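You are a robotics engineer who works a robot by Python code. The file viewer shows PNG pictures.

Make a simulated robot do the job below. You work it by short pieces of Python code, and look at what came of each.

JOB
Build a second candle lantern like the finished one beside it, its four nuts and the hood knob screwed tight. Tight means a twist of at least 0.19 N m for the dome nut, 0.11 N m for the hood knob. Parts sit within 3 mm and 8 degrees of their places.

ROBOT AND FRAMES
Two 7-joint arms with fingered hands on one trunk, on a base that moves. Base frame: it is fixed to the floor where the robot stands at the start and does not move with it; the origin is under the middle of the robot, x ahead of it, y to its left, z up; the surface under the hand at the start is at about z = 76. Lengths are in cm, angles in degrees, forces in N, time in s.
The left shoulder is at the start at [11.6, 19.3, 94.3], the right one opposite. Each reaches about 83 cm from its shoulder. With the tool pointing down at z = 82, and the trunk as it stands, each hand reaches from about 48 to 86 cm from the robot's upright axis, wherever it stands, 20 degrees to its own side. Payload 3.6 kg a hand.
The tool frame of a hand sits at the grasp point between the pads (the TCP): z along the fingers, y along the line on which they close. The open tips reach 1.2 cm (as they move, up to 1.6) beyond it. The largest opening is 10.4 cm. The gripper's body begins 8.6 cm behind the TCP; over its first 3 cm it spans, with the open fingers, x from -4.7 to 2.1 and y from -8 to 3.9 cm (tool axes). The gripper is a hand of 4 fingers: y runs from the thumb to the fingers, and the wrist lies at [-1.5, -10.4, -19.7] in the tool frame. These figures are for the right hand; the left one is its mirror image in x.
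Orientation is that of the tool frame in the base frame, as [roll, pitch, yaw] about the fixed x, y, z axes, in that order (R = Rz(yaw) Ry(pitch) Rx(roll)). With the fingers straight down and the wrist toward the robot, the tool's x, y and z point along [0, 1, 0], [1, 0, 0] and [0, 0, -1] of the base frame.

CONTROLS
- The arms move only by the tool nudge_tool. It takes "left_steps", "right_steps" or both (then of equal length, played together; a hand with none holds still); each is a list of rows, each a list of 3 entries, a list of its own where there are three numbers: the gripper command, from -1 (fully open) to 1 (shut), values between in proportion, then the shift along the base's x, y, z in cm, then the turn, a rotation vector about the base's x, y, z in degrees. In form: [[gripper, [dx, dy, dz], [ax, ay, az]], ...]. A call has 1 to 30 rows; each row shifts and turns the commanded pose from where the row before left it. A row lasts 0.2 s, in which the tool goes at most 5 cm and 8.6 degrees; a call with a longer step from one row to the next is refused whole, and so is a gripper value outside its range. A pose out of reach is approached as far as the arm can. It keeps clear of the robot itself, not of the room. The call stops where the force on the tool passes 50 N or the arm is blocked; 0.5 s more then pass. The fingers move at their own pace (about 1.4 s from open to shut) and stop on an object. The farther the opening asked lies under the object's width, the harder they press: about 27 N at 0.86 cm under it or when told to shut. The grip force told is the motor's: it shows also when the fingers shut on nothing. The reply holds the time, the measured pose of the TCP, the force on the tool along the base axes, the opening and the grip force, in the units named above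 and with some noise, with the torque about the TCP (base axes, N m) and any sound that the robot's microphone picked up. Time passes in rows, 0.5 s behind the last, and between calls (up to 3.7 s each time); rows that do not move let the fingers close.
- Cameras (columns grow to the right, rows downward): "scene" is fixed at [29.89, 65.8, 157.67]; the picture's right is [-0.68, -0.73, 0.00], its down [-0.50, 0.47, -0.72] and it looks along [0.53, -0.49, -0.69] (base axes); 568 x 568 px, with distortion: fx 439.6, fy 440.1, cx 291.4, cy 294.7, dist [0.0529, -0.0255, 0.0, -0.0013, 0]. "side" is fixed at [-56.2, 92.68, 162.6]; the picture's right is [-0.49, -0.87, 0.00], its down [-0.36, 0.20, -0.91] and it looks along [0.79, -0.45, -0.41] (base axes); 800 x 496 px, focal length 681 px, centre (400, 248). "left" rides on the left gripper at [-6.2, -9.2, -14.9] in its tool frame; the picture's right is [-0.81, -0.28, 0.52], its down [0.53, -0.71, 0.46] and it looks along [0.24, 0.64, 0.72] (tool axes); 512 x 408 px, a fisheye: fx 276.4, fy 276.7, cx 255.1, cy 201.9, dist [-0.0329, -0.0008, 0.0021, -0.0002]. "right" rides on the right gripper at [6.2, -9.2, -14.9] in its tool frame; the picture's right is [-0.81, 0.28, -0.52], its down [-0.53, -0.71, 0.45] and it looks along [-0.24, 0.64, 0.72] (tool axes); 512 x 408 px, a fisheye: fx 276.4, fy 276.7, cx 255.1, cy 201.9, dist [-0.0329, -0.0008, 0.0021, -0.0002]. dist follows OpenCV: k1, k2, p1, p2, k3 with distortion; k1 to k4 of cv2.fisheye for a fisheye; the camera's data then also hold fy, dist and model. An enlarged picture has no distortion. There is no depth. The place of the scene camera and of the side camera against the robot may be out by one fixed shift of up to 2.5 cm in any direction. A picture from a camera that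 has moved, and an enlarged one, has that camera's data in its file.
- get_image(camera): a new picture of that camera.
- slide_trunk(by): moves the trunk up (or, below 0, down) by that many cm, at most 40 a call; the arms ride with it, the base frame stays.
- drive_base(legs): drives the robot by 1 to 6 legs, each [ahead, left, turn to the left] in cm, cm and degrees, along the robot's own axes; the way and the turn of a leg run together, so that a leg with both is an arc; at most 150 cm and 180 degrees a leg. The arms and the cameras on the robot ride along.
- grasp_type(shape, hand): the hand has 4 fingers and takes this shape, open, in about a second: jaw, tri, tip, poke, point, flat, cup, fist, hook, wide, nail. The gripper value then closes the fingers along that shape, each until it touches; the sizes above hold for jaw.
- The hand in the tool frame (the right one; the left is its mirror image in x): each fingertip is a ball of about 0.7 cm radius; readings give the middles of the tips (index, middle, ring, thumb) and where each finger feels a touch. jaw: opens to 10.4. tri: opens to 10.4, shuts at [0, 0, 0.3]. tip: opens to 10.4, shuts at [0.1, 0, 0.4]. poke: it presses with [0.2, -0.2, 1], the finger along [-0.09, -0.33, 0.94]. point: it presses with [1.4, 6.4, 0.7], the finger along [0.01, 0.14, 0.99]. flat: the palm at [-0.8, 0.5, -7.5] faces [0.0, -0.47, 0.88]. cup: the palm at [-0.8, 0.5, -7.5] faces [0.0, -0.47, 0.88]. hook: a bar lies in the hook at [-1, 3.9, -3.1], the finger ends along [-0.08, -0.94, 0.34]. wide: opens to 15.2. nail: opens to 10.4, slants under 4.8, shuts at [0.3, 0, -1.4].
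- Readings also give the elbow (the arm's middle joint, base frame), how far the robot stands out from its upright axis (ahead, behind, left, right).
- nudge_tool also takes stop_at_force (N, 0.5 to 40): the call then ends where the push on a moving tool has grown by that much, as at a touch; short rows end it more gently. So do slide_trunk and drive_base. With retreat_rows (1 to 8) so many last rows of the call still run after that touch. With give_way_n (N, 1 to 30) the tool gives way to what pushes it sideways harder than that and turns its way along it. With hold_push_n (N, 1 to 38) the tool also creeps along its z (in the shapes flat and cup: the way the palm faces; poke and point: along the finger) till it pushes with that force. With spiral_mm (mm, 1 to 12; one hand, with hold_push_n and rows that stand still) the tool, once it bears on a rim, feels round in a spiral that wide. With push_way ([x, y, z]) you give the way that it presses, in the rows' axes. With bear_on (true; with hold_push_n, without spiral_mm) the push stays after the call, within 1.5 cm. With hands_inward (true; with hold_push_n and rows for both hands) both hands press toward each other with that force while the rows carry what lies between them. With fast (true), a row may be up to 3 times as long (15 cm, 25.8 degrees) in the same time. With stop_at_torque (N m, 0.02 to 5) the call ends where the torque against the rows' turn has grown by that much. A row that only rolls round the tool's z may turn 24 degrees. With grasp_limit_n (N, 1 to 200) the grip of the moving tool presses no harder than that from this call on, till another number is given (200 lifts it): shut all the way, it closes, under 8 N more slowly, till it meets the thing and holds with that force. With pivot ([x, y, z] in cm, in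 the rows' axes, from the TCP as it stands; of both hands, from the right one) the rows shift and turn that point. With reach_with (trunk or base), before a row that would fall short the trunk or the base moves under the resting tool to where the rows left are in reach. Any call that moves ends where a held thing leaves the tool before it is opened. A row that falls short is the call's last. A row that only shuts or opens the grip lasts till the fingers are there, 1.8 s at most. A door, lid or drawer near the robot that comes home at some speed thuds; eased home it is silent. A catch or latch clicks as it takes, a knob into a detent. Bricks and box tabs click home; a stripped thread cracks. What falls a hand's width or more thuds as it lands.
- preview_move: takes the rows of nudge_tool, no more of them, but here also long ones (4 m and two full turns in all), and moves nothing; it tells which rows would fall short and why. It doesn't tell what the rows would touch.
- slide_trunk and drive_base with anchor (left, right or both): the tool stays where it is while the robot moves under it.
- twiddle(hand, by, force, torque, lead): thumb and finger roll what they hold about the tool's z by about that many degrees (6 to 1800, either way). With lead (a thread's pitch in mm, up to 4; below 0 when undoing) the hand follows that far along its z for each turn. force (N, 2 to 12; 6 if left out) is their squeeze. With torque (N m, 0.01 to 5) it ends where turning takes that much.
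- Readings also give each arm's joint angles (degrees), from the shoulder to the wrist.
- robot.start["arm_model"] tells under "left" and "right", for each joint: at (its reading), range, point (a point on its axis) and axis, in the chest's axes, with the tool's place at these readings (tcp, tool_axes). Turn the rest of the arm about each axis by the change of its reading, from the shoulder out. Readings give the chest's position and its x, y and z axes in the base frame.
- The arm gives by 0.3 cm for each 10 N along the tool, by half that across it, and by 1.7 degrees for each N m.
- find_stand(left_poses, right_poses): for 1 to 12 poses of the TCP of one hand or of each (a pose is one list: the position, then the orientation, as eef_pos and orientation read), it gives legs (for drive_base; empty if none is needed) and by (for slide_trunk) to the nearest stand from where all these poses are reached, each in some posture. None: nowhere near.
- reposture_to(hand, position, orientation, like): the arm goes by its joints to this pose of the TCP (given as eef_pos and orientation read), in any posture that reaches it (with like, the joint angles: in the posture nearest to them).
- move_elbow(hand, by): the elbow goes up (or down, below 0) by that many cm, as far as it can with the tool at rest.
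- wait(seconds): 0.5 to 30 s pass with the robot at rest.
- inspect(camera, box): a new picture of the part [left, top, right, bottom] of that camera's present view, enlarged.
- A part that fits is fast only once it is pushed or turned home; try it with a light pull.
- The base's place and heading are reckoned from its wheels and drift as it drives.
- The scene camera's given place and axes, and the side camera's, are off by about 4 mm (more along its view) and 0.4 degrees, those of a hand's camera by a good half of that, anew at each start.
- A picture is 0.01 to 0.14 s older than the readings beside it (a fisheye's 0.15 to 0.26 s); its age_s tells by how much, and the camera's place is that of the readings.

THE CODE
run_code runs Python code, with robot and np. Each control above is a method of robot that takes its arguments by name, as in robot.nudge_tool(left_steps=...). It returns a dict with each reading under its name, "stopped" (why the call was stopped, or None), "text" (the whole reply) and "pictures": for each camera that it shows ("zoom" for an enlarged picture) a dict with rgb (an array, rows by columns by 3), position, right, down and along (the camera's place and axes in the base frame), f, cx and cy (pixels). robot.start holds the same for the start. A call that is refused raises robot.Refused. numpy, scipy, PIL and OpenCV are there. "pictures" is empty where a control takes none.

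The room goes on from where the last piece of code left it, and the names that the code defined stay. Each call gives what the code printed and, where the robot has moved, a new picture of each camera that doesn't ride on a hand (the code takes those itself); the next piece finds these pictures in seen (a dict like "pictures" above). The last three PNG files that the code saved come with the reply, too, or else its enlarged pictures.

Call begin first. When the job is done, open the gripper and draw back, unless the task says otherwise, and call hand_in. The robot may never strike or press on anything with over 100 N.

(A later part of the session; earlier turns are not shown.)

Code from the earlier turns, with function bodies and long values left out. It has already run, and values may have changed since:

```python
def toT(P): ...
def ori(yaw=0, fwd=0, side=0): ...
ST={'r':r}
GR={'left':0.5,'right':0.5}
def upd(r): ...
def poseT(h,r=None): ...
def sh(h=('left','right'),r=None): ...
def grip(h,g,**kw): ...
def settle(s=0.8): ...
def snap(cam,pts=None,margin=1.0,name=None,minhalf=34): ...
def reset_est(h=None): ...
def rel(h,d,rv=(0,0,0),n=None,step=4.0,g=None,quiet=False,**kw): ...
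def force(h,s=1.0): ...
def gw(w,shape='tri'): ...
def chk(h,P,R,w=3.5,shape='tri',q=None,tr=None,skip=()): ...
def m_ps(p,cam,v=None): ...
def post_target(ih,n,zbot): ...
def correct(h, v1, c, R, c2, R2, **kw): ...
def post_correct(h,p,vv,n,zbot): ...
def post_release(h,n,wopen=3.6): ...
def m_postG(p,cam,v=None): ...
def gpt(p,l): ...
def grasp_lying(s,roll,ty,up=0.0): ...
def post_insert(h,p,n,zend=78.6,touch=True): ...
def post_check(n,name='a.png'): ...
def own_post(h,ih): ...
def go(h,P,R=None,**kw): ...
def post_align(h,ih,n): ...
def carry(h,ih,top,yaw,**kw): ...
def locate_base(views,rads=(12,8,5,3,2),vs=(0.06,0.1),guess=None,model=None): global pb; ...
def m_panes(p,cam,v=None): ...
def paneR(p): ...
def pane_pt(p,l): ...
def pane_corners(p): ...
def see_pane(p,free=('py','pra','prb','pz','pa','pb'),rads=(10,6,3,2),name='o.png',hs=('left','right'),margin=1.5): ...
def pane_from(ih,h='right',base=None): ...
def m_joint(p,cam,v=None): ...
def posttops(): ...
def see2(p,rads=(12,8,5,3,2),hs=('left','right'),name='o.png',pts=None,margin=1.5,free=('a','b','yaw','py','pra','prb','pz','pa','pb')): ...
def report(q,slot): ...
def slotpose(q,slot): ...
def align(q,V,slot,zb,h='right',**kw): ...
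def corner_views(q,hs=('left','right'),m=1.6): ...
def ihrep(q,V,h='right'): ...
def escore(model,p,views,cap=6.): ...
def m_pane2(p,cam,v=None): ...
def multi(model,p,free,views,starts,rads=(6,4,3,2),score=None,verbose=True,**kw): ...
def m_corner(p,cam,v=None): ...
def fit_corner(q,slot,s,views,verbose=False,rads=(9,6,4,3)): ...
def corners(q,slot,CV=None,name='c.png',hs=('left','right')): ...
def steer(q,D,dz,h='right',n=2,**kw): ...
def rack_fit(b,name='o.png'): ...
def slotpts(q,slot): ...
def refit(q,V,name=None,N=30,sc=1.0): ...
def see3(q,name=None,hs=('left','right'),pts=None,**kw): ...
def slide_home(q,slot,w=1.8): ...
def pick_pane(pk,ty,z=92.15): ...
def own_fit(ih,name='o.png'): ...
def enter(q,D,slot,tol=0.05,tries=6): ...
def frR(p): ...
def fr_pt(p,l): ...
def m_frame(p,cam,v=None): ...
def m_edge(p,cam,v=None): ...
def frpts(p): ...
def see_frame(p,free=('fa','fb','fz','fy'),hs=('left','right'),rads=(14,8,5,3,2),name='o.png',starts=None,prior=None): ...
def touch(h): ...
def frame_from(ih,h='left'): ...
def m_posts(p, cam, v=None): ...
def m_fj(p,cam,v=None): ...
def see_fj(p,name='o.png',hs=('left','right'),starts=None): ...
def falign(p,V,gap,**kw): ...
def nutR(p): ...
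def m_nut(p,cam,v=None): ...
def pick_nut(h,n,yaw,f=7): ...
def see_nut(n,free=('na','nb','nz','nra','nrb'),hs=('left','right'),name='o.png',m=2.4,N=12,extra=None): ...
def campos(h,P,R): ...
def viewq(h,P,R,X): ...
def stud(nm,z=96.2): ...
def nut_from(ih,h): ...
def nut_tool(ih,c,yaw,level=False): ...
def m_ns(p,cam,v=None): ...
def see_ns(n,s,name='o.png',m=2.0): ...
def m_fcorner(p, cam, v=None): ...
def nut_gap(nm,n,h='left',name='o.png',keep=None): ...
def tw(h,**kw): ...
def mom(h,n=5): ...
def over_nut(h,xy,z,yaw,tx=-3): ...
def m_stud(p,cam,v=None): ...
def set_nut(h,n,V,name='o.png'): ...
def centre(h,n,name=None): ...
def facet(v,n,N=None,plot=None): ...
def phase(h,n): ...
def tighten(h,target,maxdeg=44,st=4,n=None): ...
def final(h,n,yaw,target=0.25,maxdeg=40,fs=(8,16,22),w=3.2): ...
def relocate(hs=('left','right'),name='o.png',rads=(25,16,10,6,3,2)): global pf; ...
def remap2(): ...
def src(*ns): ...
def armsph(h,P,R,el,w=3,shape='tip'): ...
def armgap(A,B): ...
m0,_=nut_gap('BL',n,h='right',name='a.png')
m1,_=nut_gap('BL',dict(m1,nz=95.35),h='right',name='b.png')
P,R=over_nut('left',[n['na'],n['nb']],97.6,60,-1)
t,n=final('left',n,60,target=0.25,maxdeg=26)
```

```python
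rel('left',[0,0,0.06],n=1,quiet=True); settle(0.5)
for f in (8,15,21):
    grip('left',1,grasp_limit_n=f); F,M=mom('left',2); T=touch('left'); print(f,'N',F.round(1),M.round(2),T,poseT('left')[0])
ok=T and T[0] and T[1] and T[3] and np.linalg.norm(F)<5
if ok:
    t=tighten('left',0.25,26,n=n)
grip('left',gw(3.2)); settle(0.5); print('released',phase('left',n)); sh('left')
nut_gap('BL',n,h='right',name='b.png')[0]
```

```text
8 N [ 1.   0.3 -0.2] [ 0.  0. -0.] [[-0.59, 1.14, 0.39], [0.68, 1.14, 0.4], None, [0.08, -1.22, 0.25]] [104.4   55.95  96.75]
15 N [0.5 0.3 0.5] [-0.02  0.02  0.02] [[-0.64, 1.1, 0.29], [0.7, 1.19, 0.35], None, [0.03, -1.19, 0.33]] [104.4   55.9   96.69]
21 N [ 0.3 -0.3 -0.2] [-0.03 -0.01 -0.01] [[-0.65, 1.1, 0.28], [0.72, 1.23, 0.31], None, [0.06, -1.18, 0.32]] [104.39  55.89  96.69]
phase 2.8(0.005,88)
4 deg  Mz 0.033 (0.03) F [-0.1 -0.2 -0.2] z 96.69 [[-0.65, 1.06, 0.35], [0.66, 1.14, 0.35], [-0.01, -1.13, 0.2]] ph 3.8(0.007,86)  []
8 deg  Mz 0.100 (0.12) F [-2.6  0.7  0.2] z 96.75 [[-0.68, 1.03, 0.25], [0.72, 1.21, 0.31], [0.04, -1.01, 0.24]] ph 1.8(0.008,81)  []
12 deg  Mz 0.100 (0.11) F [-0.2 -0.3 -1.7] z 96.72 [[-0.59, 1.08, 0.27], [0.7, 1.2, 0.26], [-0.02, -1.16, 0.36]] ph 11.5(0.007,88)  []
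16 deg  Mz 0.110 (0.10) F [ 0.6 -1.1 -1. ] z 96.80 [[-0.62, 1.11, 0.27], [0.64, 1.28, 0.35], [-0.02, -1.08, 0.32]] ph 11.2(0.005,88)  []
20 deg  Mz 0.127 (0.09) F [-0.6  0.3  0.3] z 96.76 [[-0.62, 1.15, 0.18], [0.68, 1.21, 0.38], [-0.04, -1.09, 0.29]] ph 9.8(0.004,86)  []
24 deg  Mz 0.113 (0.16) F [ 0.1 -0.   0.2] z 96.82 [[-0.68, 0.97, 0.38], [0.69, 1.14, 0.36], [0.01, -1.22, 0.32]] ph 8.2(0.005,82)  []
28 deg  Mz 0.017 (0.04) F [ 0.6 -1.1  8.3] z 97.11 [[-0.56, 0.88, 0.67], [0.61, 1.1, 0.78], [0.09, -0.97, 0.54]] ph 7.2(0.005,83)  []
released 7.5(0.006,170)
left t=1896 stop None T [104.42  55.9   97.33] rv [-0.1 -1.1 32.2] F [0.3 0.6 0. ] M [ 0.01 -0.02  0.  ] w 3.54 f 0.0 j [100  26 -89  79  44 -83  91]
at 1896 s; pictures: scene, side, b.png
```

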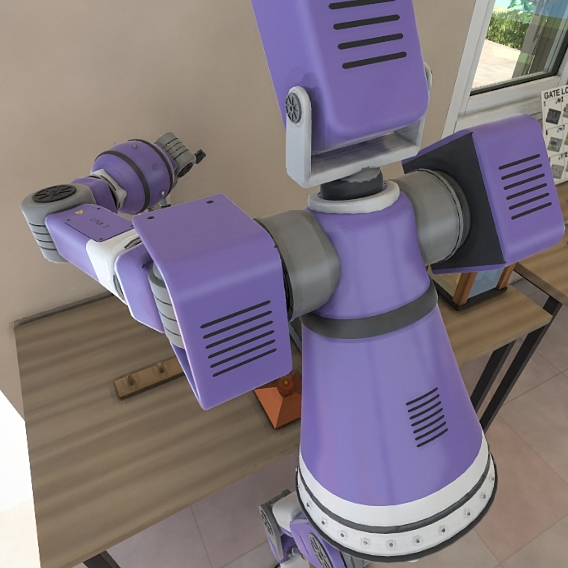

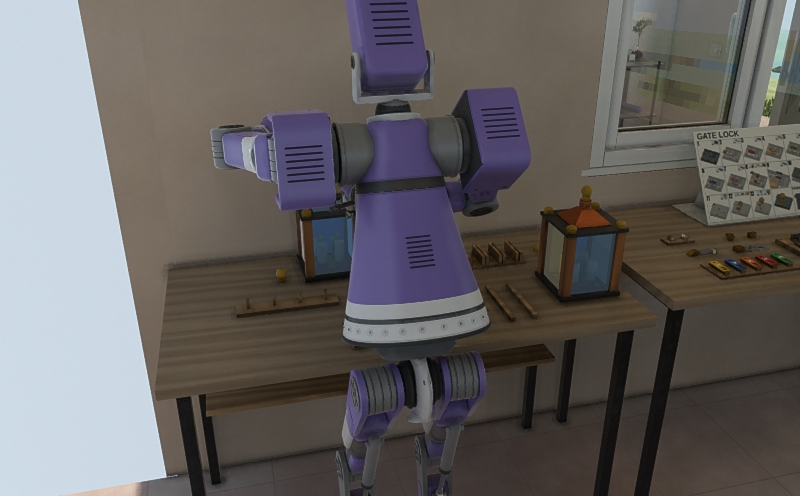

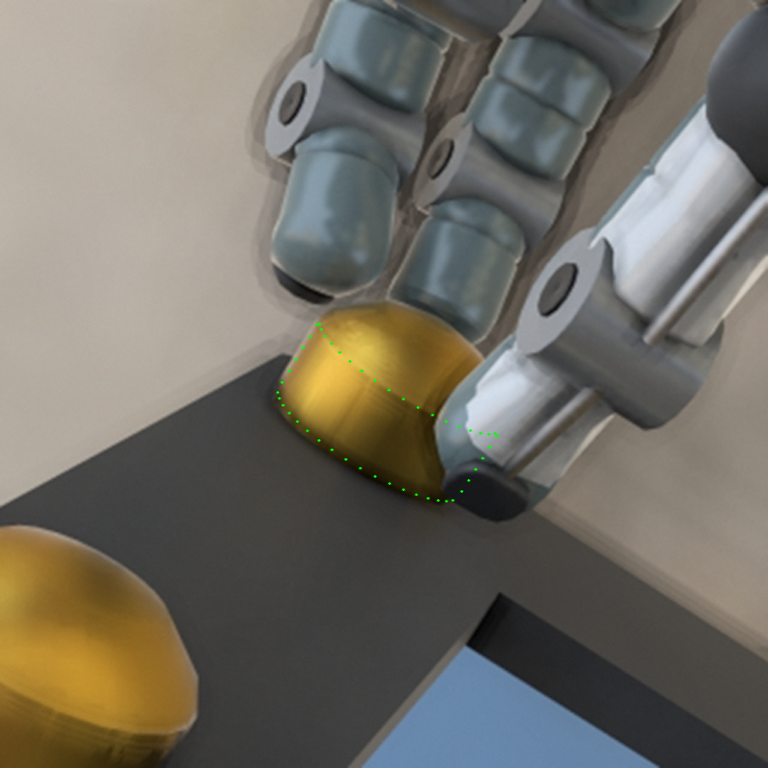

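```python
def gf(h): return round(float(ST['r'][h+'_grip force'] if h+'_grip force' in ST['r'] else [v for k,v in ST['r'].items() if k.startswith(h) and 'force' in k and 'grip' in k][0]),1)
def regrip(h,n,yaw,tx=-1,up=0.02,fs=(8,16,22),w=3.2,z0=97.0):
    grip(h,gw(w))
    if poseT(h)[0][2]<z0: rel(h,[0,0,0.35],n=2,quiet=True)
    P,R=over_nut(h,[n['na'],n['nb']],z0,yaw,tx); go(h,P,R,astep=6,step=1); settle(0.5)
    n,d=centre(h,n); rel(h,d+[0,0,-0.1],n=2,quiet=True); print('phase before',phase(h,n))
    r=rel(h,[0,0,-0.8],n=8,stop_at_force=2,quiet=True); print('touch down',r['stopped'] is not None,poseT(h)[0],touch(h),force(h)[0])
    if up: rel(h,[0,0,up],n=1,quiet=True); settle(0.5)
    for f in fs:
        grip(h,1,grasp_limit_n=f); F,M=mom(h,2); T=touch(h); print(f,'N',gf(h),F.round(1),M.round(2),T,poseT(h)[0])
        if not T or not T[0] or not T[3] or np.linalg.norm(F)>6: print('bad grip'); grip(h,gw(w)); return n,False
    return n,True
def turn(h,n,target=0.25,maxdeg=26,st=4):
    tot=0; last=0; F=force(h,0.5)[0]
    while tot<maxdeg:
        s_=st if last<target-0.05 else st*0.6
        d=np.zeros(3)
        if F[2]<0: d[2]=-0.03
        r=rel(h,d,[0,0,-s_],n=2,quiet=True,stop_at_torque=0.2); tot+=s_; m0=toT(r[h+'_moment'])[2]
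        F,M=mom(h,3); last=M[2]; T=touch(h)
        print('%.0f deg  Mz %.3f (%.2f) F'%(tot,M[2],m0),F.round(1),'g',gf(h),'z %.2f'%poseT(h)[0][2],T and [t for t in T if t],'ph',phase(h,n),r['stopped'] or '',[l for l in (r['text']+'\n'+ST['r']['text']).split('\n') if 'sound' in l or 'heard' in l])
        if M[2]>target or not T or not T[0] or not T[3] or np.linalg.norm(F)>7: break
    return last
n,ok=regrip('left',n,60)
if ok:
    t=turn('left',n); v=nut_gap('BL',n,h='right',name='a.png')
grip('left',gw(3.2)); settle(0.5); print('released',phase('left',n)); sh('left')
```

```text
score 2.21 {'na': 104.48, 'nb': 55.92, 'nz': 95.39}
nut in tool [-0.03 -0.05  0.64] shift [-0.06 -0.11  0.  ]
phase before 7.2(0.005,170)
touch down True [104.42  55.81  96.66] None [-0.37  0.22  5.1 ]
Traceback (most recent call last):
  File "code227", line 24, in <module>
    n,ok=regrip('left',n,60)
         ~~~~~~^^^^^^^^^^^^^
  File "code227", line 10, in regrip
    grip(h,1,grasp_limit_n=f); F,M=mom(h,2); T=touch(h); print(f,'N',gf(h),F.round(1),M.round(2),T,poseT(h)[0])
                                                                     ~~^^^
  File "code227", line 1, in gf
    def gf(h): return round(float(ST['r'][h+'_grip force'] if h+'_grip force' in ST['r'] else [v for k,v in ST['r'].items() if k.startswith(h) and 'force' in k and 'grip' in k][0]),1)
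                                                                                              ~~~~~~~~~~~~~~~~~~~~~~~~~~~~~~~~~~~~~~~~~~~~~~~~~~~~~~~~~~~~~~~~~~~~~~~~~~~~~~~~~~^^^
IndexError: list index out of range
at 1905 s; pictures: scene, side, 2819_zoom.png, 2821_zoom.png, 2824_zoom.png
```

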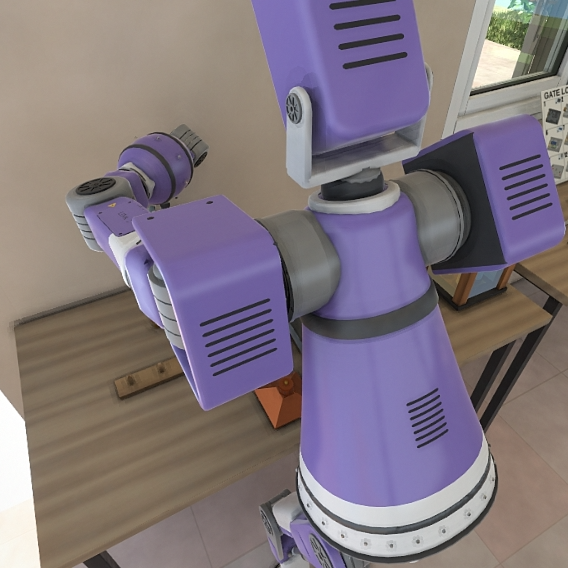

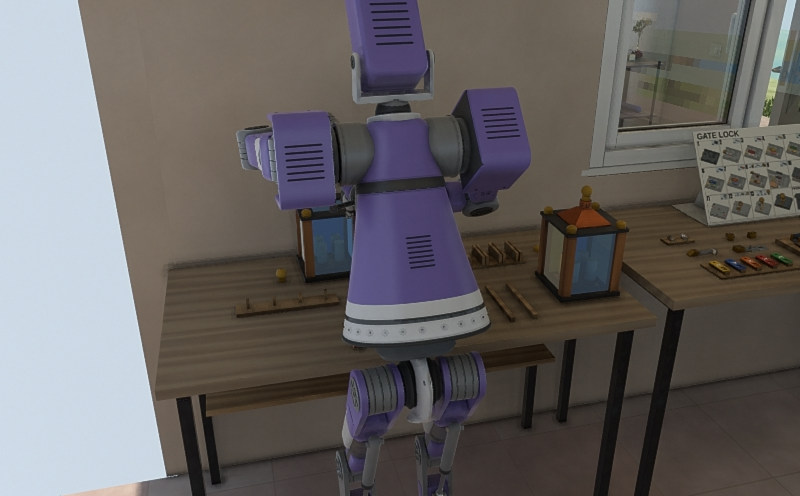

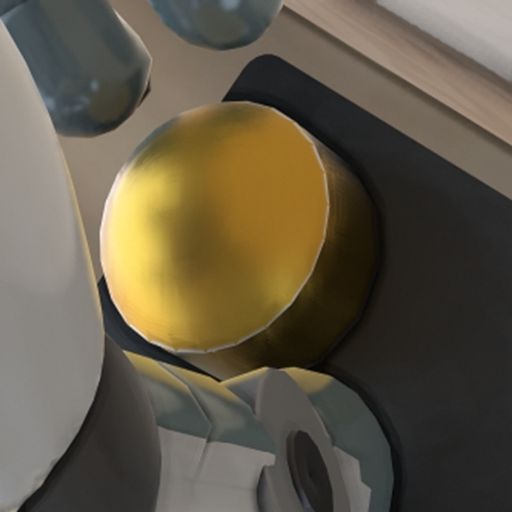

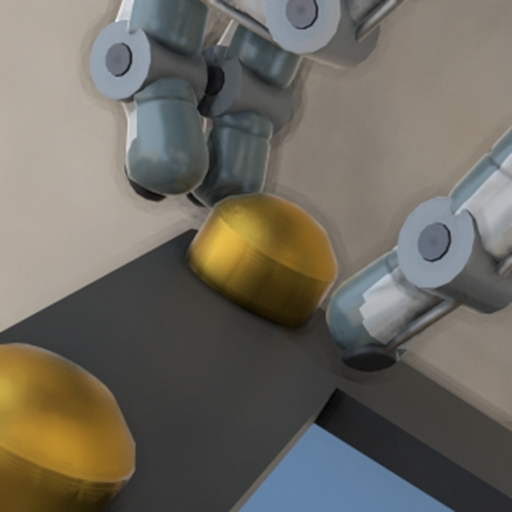

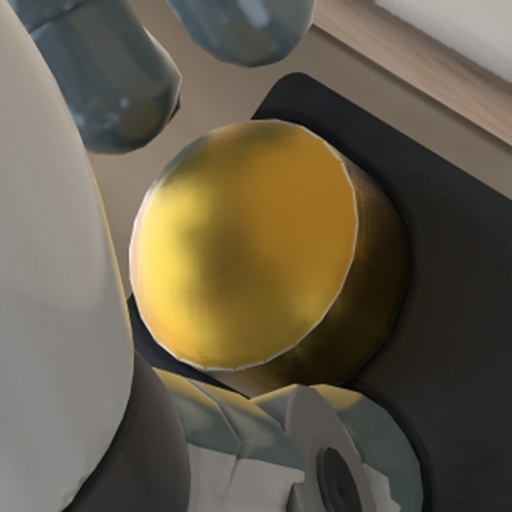

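```python
def gf(h): return ST['r'][h+'_finger_force']
def regrip(h,n,yaw,tx=0,up=0.1,fs=(8,16,22),w=3.2,z0=97.0):
    grip(h,gw(w))
    if poseT(h)[0][2]<z0: rel(h,[0,0,0.35],n=2,quiet=True)
    P,R=over_nut(h,[n['na'],n['nb']],z0,yaw,tx); go(h,P,R,astep=6,step=1); settle(0.5)
    n,d=centre(h,n); rel(h,d+[0,0,-0.1],n=2,quiet=True); print('phase before',phase(h,n))
    r=rel(h,[0,0,-0.8],n=16,stop_at_force=1.5,quiet=True); F=force(h)[0]; print('touch down',r['stopped'] is not None,poseT(h)[0],touch(h),F)
    rel(h,[0,0,up+max(0,F[2])*0.02],n=1,quiet=True); settle(0.5)
    n,d=centre(h,n)
    if np.linalg.norm(d)>0.07: rel(h,d,n=2,quiet=True); settle(0.5)
    for f in fs:
        grip(h,1,grasp_limit_n=f); F,M=mom(h,2); T=touch(h); print(f,'N',gf(h),F.round(1),M.round(2),T,poseT(h)[0],ST['r'][h+'_fingertips'])
        if not T or not T[0] or not T[3] or np.linalg.norm(F)>6: print('bad grip'); grip(h,gw(w)); return n,False
    return n,True
n,ok=regrip('left',n,60,tx=1,up=0.05)
if ok: v=nut_gap('BL',n,h='right',name='a.png')
```

```text
score 2.23 {'na': 104.52, 'nb': 55.9, 'nz': 95.38}
nut in tool [-0.08 -0.08  0.67] shift [-0.03 -0.17  0.  ]
phase before 7.2(0.006,168)
touch down True [104.31  55.71  96.66] [None, None, None, [-0.4, -2.77, 1.3]] [ 0.13 -0.48  2.2 ]
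score 2.15 {'na': 104.46, 'nb': 55.9, 'nz': 95.42}
nut in tool [0.01 0.14 0.39] shift [0.   0.07 0.  ]
8 N 8.4 [-1.9 -1.5  0.6] [-0.07  0.    0.02] [None, None, None, [-0.41, -2.11, 1.2]] [104.27  55.72  96.65] [[-0.88, 1.84, 0.29], [0.81, 1.8, 0.4], [2.51, -0.55, -6.6], [0.16, -1.79, 0.35]]
bad grip
at 1918 s; pictures: scene, side, 2844_zoom.png, 2850_zoom.png, 2852_zoom.png
```

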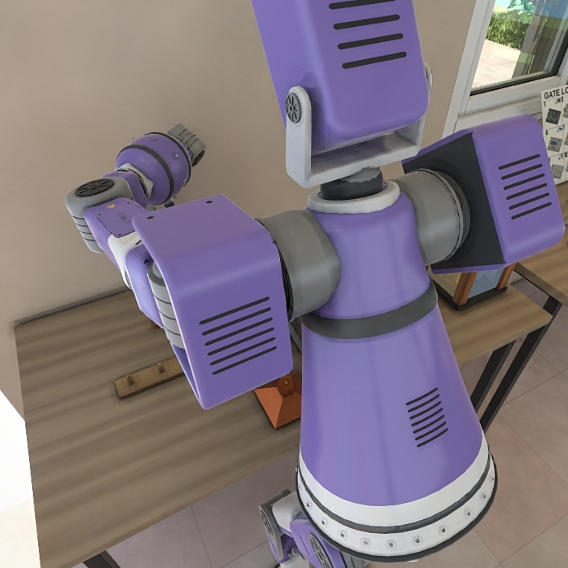

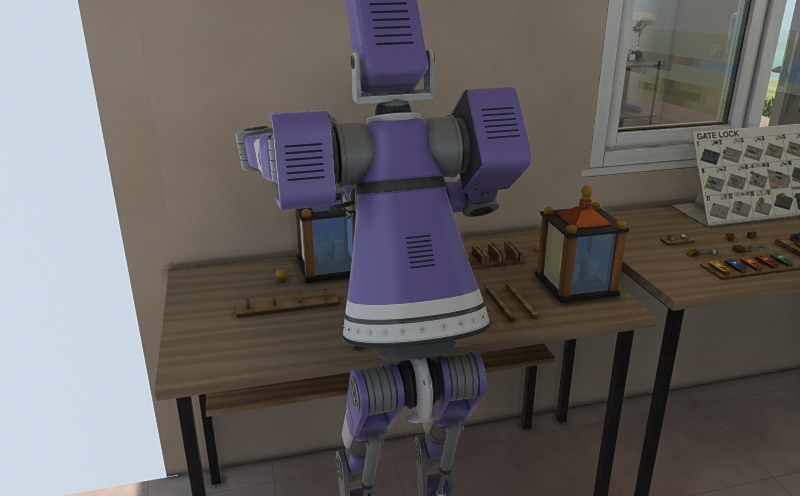

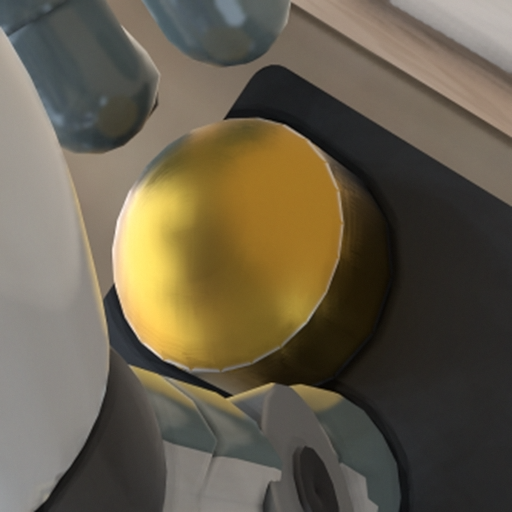

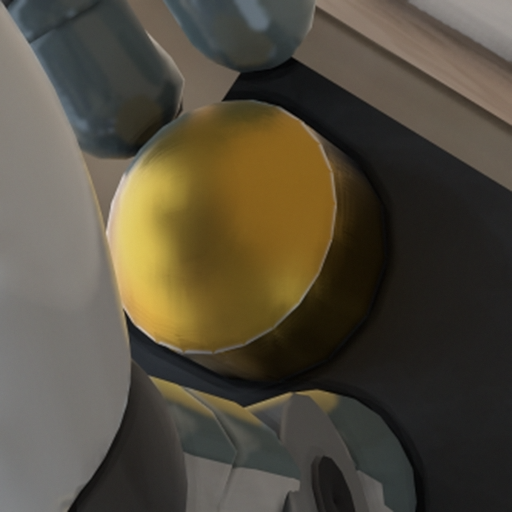

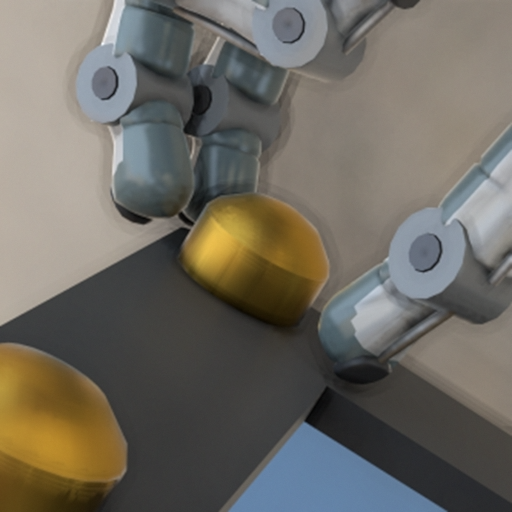

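```python
h='left'
rel(h,[0.04,0.07,0.08],n=1,quiet=True); settle(0.5)
def st(h,tag=''):
    F,M=mom(h,2); T=touch(h); print(tag,'g',gf(h),'w',ST['r'][h+'_gripper_width'],F.round(1),M.round(2),T,poseT(h)[0],[ST['r'][h+'_fingertips'][i] for i in(0,1,3)]); return F,T
grip(h,1,grasp_limit_n=8); F,T=st(h,'8')
if T and T[0] and T[3] and T[3][2]<0.8:
    grip(h,1,grasp_limit_n=15); F,T=st(h,'15')
    grip(h,1,grasp_limit_n=22); F,T=st(h,'22')
v=snap('right',[stud('BL',96.0)],2.6,name='a.png')
```

```text
8 g 7.9 w 1.87 [-1.1  0.4  0.4] [-0.01  0.   -0.01] [[-0.65, 1.0, 0.45], [0.55, 1.16, 0.29], None, [-0.08, -1.18, 0.25]] [104.5   55.98  96.76] [[-0.8, 1.41, 0.37], [0.84, 1.61, 0.3], [0.0, -1.65, 0.32]]
15 g 15.2 w 1.55 [-0.3 -0.8 -0.2] [-0.03  0.02 -0.03] [[-0.66, 1.13, 0.41], [0.65, 1.11, 0.25], None, [-0.1, -1.16, 0.32]] [104.49  55.96  96.76] [[-1.03, 1.41, 0.46], [0.8, 1.44, 0.4], [0.0, -1.65, 0.32]]
22 g 16.2 w 1.38 [-1.3  0.7 -0.4] [-0.02 -0.04 -0.02] [[-0.65, 1.0, 0.55], [0.64, 1.14, 0.1], None, [-0.1, -1.23, 0.28]] [104.44  55.94  96.75] [[-0.88, 1.52, 0.38], [0.84, 1.47, 0.44], [-0.02, -1.62, 0.31]]
at 1925 s; pictures: scene, side, a.png
```

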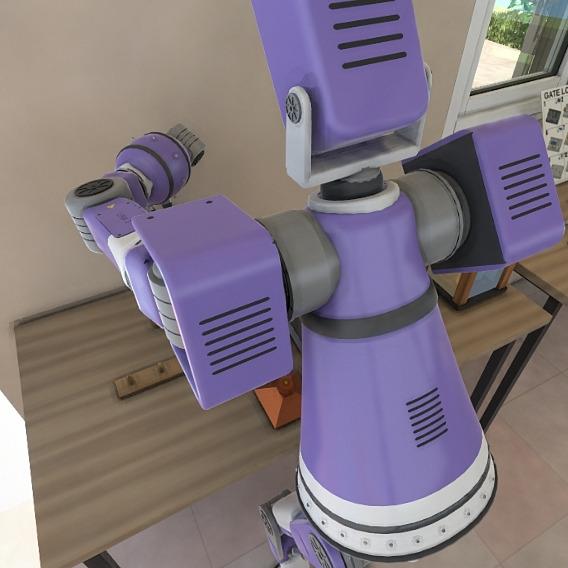

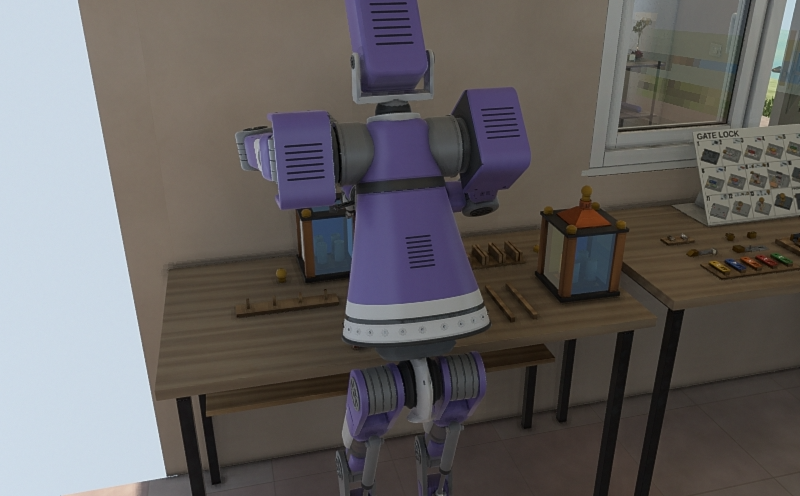

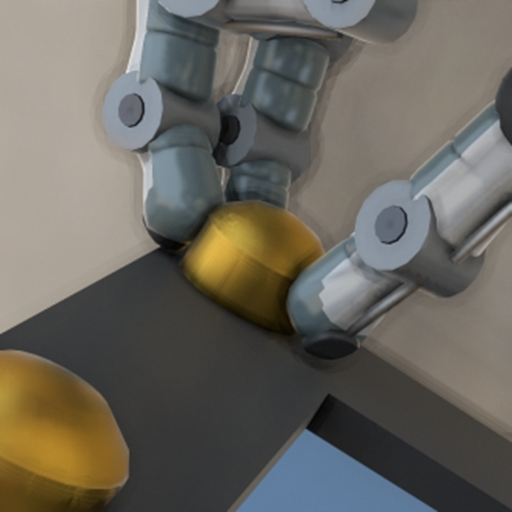

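```python
rel(h,[0,0,-0.05],n=1,quiet=True); grip(h,1,grasp_limit_n=24); st(h,'24')
t=turn('left',n,0.25,16)
```

```text
24 g 23.9 w 1.36 [ 0.7 -1.1  0.2] [-0.02 -0.03 -0.07] [[-0.57, 1.16, 0.39], [0.83, 1.07, 0.21], None, [-0.02, -1.06, 0.28]] [104.55  55.83  96.68] [[-0.99, 1.32, 0.48], [0.97, 1.38, 0.31], [0.02, -1.61, 0.33]]
4 deg  Mz -0.070 (0.08) F [ 0.8 -2.4  0.5] g 23.6 z 96.78 [[-0.8, 1.6, 1.34], [0.9, 1.27, 1.35]] ph 10.0(0.004,96)  []
at 1929 s; pictures: scene, side, 2882_zoom.png
```

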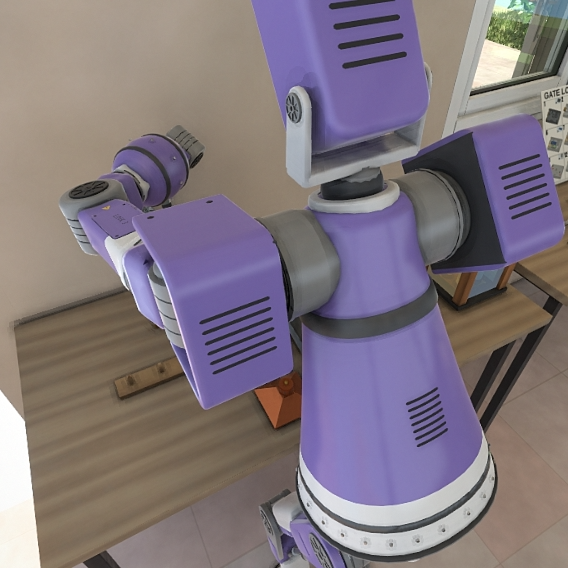

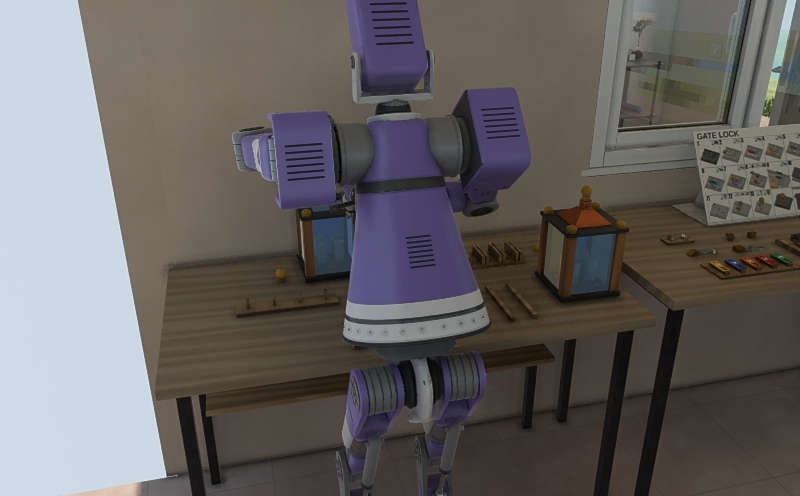

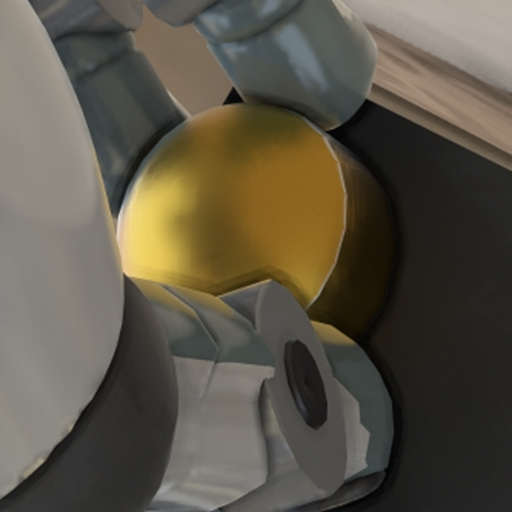

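```python
grip(h,gw(3.2)); rel(h,[0,0,0.3],n=2,quiet=True)
P,R=over_nut(h,[n['na'],n['nb']],96.95,64,-1); go(h,P,R,astep=6,step=1); settle(0.5)
print(chk(h,P,R,3.2,'tri',skip=('rodBL','top')),phase(h,n))
n,d=centre(h,n); rel(h,d*0.7+[0,0,96.74-poseT(h)[0][2]],n=3,quiet=True); settle(0.6); st(h,'open')
grip(h,1,grasp_limit_n=8); F,T=st(h,'8')
if T and T[0] and T[3] and T[3][2]<0.8:
    grip(h,1,grasp_limit_n=15); F,T=st(h,'15')
    grip(h,1,grasp_limit_n=22); F,T=st(h,'22')
print(phase(h,n)); v=snap('right',[stud('BL',96.0)],2.6,name='a.png')
```

```text
(0.01, [98, 13, -84, 61, 43, -101, 109], [(1.8, 'wall', 0), (8.6, 'rodBR', 22), (9.9, 'rodFL', 33)]) 8.8(0.006,170)
score 2.19 {'na': 104.43, 'nb': 55.92, 'nz': 95.45}
nut in tool [-0.01 -0.01  0.7 ] shift [-0.05 -0.07  0.  ]
open g 0.1 w 3.57 [ 0.3 -0.1  0.6] [-0.01 -0.01  0.02] None [104.46  55.81  96.74] [[-0.9, 2.4, 0.36], [0.9, 2.48, 0.37], [0.0, -2.48, 0.31]]
8 g 6.4 w 1.73 [-0.1  1.2  0.4] [-0.01 -0.03  0.02] [[-0.63, 1.0, 0.27], [0.61, 1.12, 0.3], None, [-0.1, -1.18, 0.35]] [104.47  55.84  96.72] [[-0.86, 1.49, 0.43], [0.84, 1.46, 0.42], [0.01, -1.88, 0.24]]
15 g 15.3 w 1.62 [-0.5 -0.1  0.4] [-0.05  0.    0.  ] [[-0.75, 0.97, 0.32], [0.55, 1.18, 0.31], None, [-0.12, -1.22, 0.33]] [104.45  55.83  96.69] [[-0.9, 1.38, 0.4], [0.82, 1.52, 0.41], [-0.01, -1.66, 0.34]]
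22 g 19.1 w 1.53 [ 0.8 -0.3  0.5] [-0.02 -0.02 -0.02] [[-0.88, 1.0, 0.41], [0.68, 1.1, 0.31], None, [-0.1, -1.22, 0.24]] [104.44  55.94  96.74] [[-0.97, 1.36, 0.46], [0.91, 1.42, 0.4], [-0.01, -1.66, 0.34]]
9.5(0.007,88)
at 1941 s; pictures: scene, side, a.png
```

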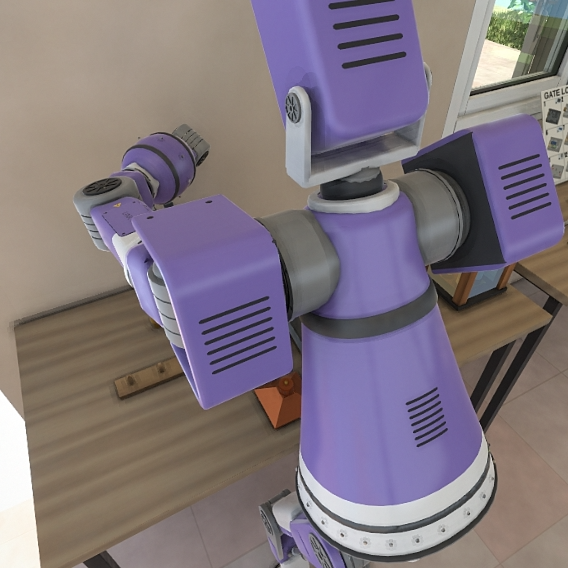

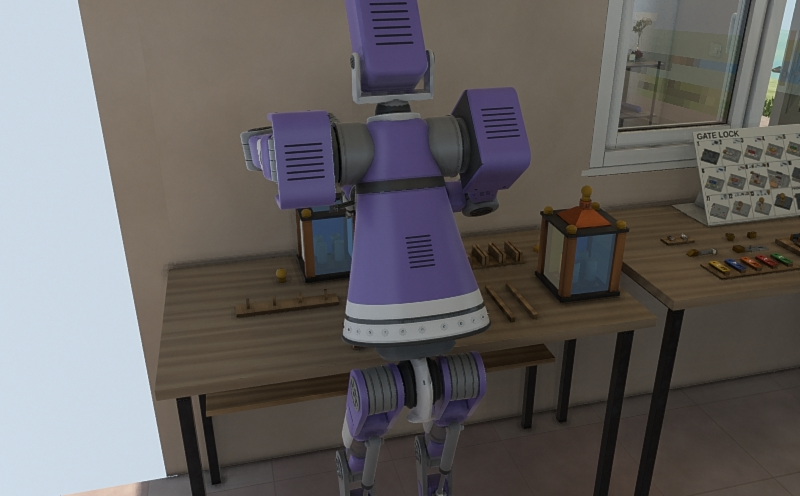

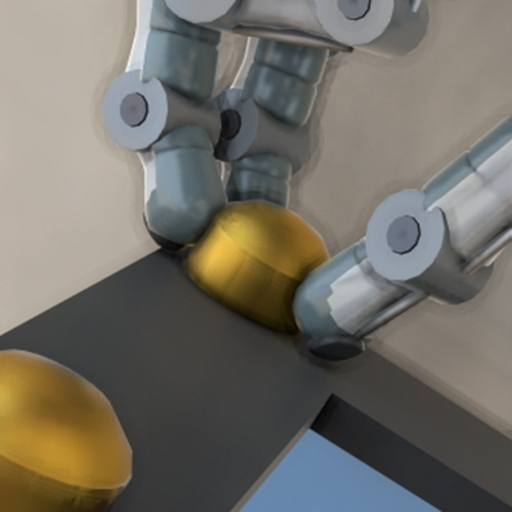

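```python
def turn(h,n,target=0.25,maxdeg=26,st=4,k=2):
    tot=0; last=0
    while tot<maxdeg:
        s_=st if last<target-0.05 else st*0.6
        r=rel(h,[0,0,0],[0,0,-s_],n=2,quiet=True,stop_at_torque=0.2); tot+=s_; m0=toT(r[h+'_moment'])[2]
        F,M=mom(h,k); last=M[2]; T=touch(h)
        print('%.0f deg  Mz %.3f (%.2f) F'%(tot,M[2],m0),F.round(1),'g',gf(h),'z %.2f'%poseT(h)[0][2],T,'tips',[ST['r'][h+'_fingertips'][i] for i in(0,1,3)],'ph',phase(h,n),r['stopped'] or '',[l for l in (r['text']+'\n'+ST['r']['text']).split('\n') if 'sound' in l or 'heard' in l])
        if M[2]>target or not T or not T[0] or np.linalg.norm(F)>6: break
    return last
t=turn('left',n,0.25,28)
```

```text
4 deg  Mz 0.035 (0.08) F [-1.8  1.5 -0.3] g 21.8 z 96.74 [[-0.85, 1.09, 0.43], [0.61, 1.16, 0.26], None, [-0.2, -1.17, 0.14]] tips [[-1.07, 1.38, 0.42], [0.82, 1.37, 0.37], [-0.06, -1.55, 0.3]] ph 10.2(0.007,87)  []
8 deg  Mz 0.090 (0.05) F [-2.4  2.8  0.5] g 21.4 z 96.61 [[-0.72, 1.14, 0.42], [0.56, 1.11, 0.27], None, [-0.24, -1.22, 0.23]] tips [[-1.07, 1.38, 0.42], [0.82, 1.37, 0.37], [-0.18, -1.6, 0.29]] ph 10.0(0.005,84)  []
12 deg  Mz 0.130 (0.12) F [-2.1  2.5 -0. ] g 21.9 z 96.60 [[-0.73, 1.05, 0.43], [0.63, 1.07, 0.64], None, [-0.18, -1.16, 0.25]] tips [[-1.07, 1.38, 0.42], [0.93, 1.38, 0.4], [-0.36, -1.6, 0.37]] ph 8.8(0.005,82)  []
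16 deg  Mz 0.120 (0.13) F [-1.4  2.4 -0.4] g 22.5 z 96.59 [[-0.69, 1.1, 0.37], [0.64, 1.06, 0.49], None, [-0.08, -1.23, 0.28]] tips [[-1.07, 1.38, 0.42], [0.93, 1.38, 0.4], [-0.23, -1.54, 0.29]] ph 3.8(0.004,86)  []
20 deg  Mz 0.145 (0.13) F [-2.7  1.8 -0.4] g 22.0 z 96.57 [[-0.69, 1.06, 0.3], [0.74, 1.04, 0.57], None, [-0.31, -2.07, 1.12]] tips [[-1.07, 1.38, 0.42], [0.93, 1.38, 0.4], [0.1, -1.77, 0.24]] ph 2.0(0.003,99)  []
24 deg  Mz 0.055 (0.14) F [-3.1  2.4 -1. ] g 22.0 z 96.63 [[-0.59, 1.16, 0.4], [0.56, 1.05, 0.67], None, [-0.22, -2.15, 1.23]] tips [[-0.88, 1.48, 0.41], [0.97, 1.41, 0.34], [0.1, -1.77, 0.24]] ph 2.5(0.006,103)  []
28 deg  Mz 0.060 (0.07) F [-4.3  2.9  0.2] g 21.9 z 96.52 [[-0.62, 1.19, 0.23], [0.62, 1.13, 0.63], None, [-0.35, -2.02, 1.06]] tips [[-0.88, 1.48, 0.41], [1.05, 1.3, 0.41], [-0.04, -1.77, 0.31]] ph 2.2(0.004,103)  []
at 1953 s; pictures: scene, side, 2937_zoom.png, 2942_zoom.png, 2947_zoom.png
```

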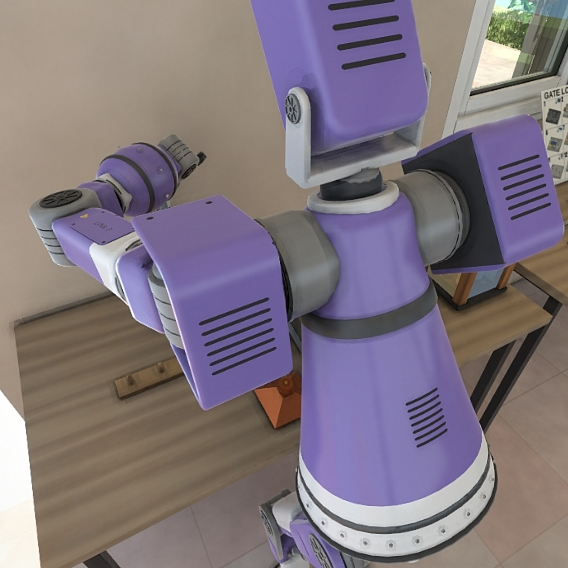

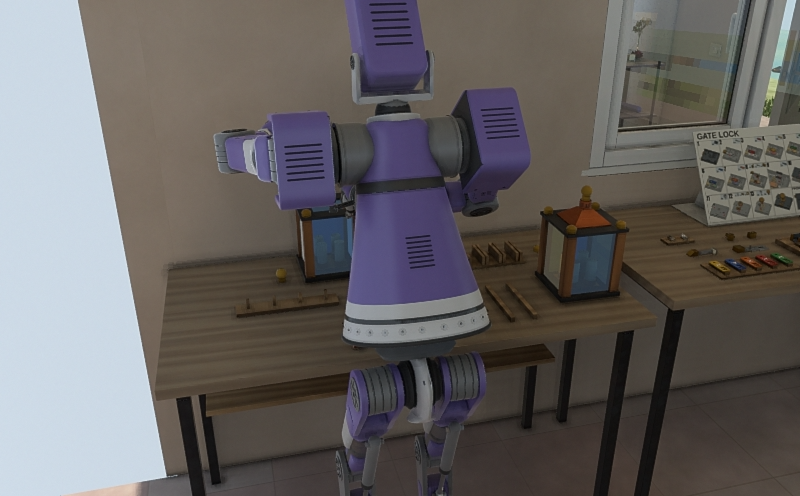

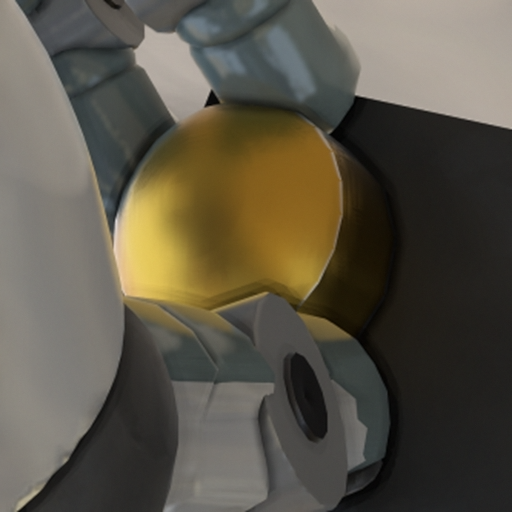

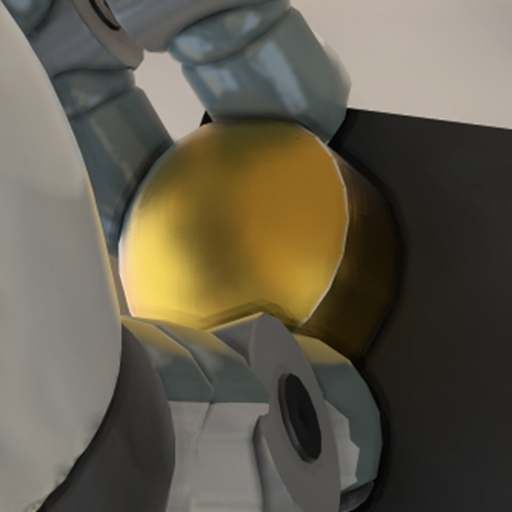

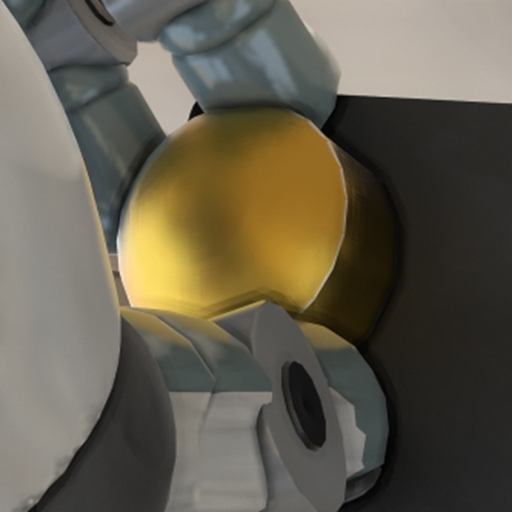

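```python
def zmean(h,k=2):
    Z=[];F=[];M=[]
    for i in range(k):
        f,m_=force(h,0.5); F.append(f); M.append(m_); Z.append(poseT(h)[0])
    return np.mean(Z,0),np.mean(F,0),np.mean(M,0)
def stroke(h,n,yaw,zt=96.73,f=19,target=0.24,maxdeg=36,st_=5,tx=-1,w=3.2,ctr=True):
    grip(h,gw(w)); rel(h,[0,0,max(0.0,zt+0.22-poseT(h)[0][2])],n=2,quiet=True)
    P,R=over_nut(h,[n['na'],n['nb']],zt+0.22,yaw,tx); go(h,P,R,astep=6,step=1); settle(0.5); print('phase before',phase(h,n))
    n,d=centre(h,n); z=zmean(h)[0][2]; rel(h,d*0.7+[0,0,zt-z],n=3,quiet=True); p0=zmean(h)[0]
    if abs(p0[2]-zt)>0.04: rel(h,[0,0,zt-p0[2]],n=1,quiet=True)
    for ff in (8,14,f): grip(h,1,grasp_limit_n=ff)
    F,T=st(h,'grip'); p0=zmean(h)[0]; p0[2]=zt; p=poseT(h)[0]; tot=0; last=0; best=0
    if not T or not T[0] or not T[1] or np.linalg.norm(F)>6: grip(h,gw(w)); print('bad grip'); return n,0
    while tot<maxdeg:
        s_=st_ if last<target-0.05 else st_*0.6
        d=np.array([0,0,np.clip((zt-p[2])*0.8,-0.06,0.1)])
        r=rel(h,d,[0,0,-s_],n=2,quiet=True,stop_at_torque=0.2); tot+=s_; m0=toT(r[h+'_moment'])[2]; z1=poseT(h)[0]
        p,F,M=zmean(h); p=(2*p+z1)/3; last=M[2]; T=touch(h); best=max(best,last)
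        print('%.0f deg  Mz %.3f (%.2f) F'%(tot,M[2],m0),F.round(1),'g',gf(h),'dp',(p-p0).round(2),T and [T[i] for i in(0,1,3)],'th',ST['r'][h+'_fingertips'][3],'ph',phase(h,n),r['stopped'] or '',[l for l in (r['text']+'\n'+ST['r']['text']).split('\n') if 'sound' in l or 'heard' in l])
        if M[2]>target or not T or not T[0] or np.linalg.norm(F)>7 or (best>0.12 and last<best-0.07): break
    grip(h,gw(w)); settle(0.5); print('released, phase',phase(h,n)); return n,best
n,t=stroke('left',n,66)
```

```text
phase before 2.8(0.005,164)
score 2.20 {'na': 104.41, 'nb': 55.96, 'nz': 95.43}
nut in tool [-0.05  0.09  0.92] shift [ 0.03 -0.    0.  ]
grip g 18.7 w 1.64 [ 1.4  1.4 -0.2] [-0.03  0.   -0.02] [[-0.6, 1.12, 0.23], [0.69, 1.09, 0.33], None, [0.05, -1.2, 0.35]] [104.51  55.86  96.8 ] [[-0.88, 1.44, 0.37], [0.96, 1.5, 0.43], [0.0, -1.67, 0.19]]
5 deg  Mz 0.085 (0.05) F [-0.4  0.9  0.5] g 19.2 dp [0.01 0.03 0.08] [[-0.54, 1.06, 0.25], [0.91, 0.97, 0.27], [-0.05, -1.23, 0.22]] th [-0.1, -1.66, 0.32] ph 3.0(0.007,85)  []
10 deg  Mz 0.160 (0.18) F [-1.2  0.7 -1. ] g 18.6 dp [-0.02  0.05  0.03] [[-0.72, 1.0, 0.27], [0.58, 1.1, 0.37], [-0.1, -1.19, 0.26]] th [-0.1, -1.66, 0.32] ph 0.0(0.007,86)  []
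15 deg  Mz 0.150 (0.17) F [-1.   2.9 -0.6] g 19.5 dp [-0.23  0.17 -0.16] [[-0.78, 0.95, 0.43], [0.73, 0.99, 0.25], [-0.06, -1.21, 0.1]] th [0.06, -1.67, 0.29] ph 13.0(0.007,93)  []
20 deg  Mz 0.185 (0.18) F [-1.3  3.1 -0.1] g 18.5 dp [-0.24  0.18 -0.15] [[-0.65, 1.0, 0.44], [0.72, 1.04, 0.21], [0.16, -1.2, 0.22]] th [0.06, -1.67, 0.29] ph 10.0(0.006,92)  []
25 deg  Mz 0.185 (0.23) F [-2.3  2.1  0. ] g 19.0 dp [-0.26  0.18 -0.11] [[-0.66, 1.0, 0.43], [0.76, 0.97, 0.18], [0.0, -1.24, 0.2]] th [-0.04, -1.63, 0.19] ph 8.5(0.006,91)  []
30 deg  Mz 0.185 (0.21) F [-1.   3.  -0.6] g 19.4 dp [-0.13 -0.    0.06] [[-0.7, 1.08, 0.34], [0.7, 1.18, 0.25], [0.04, -1.23, 0.32]] th [-0.08, -1.68, 0.19] ph 4.5(0.005,91)  []
35 deg  Mz 0.105 (0.13) F [-1.2 -0.1 -0.6] g 18.9 dp [-0.12  0.04  0.06] [[-0.62, 1.02, 0.34], [0.72, 1.01, 0.33], [0.16, -1.18, 0.22]] th [0.02, -1.64, 0.33] ph 2.5(0.003,89)  []
released, phase 2.5(0.004,169)
at 1979 s; pictures: scene, side, 3002_zoom.png, 3007_zoom.png, 3011_zoom.png
```

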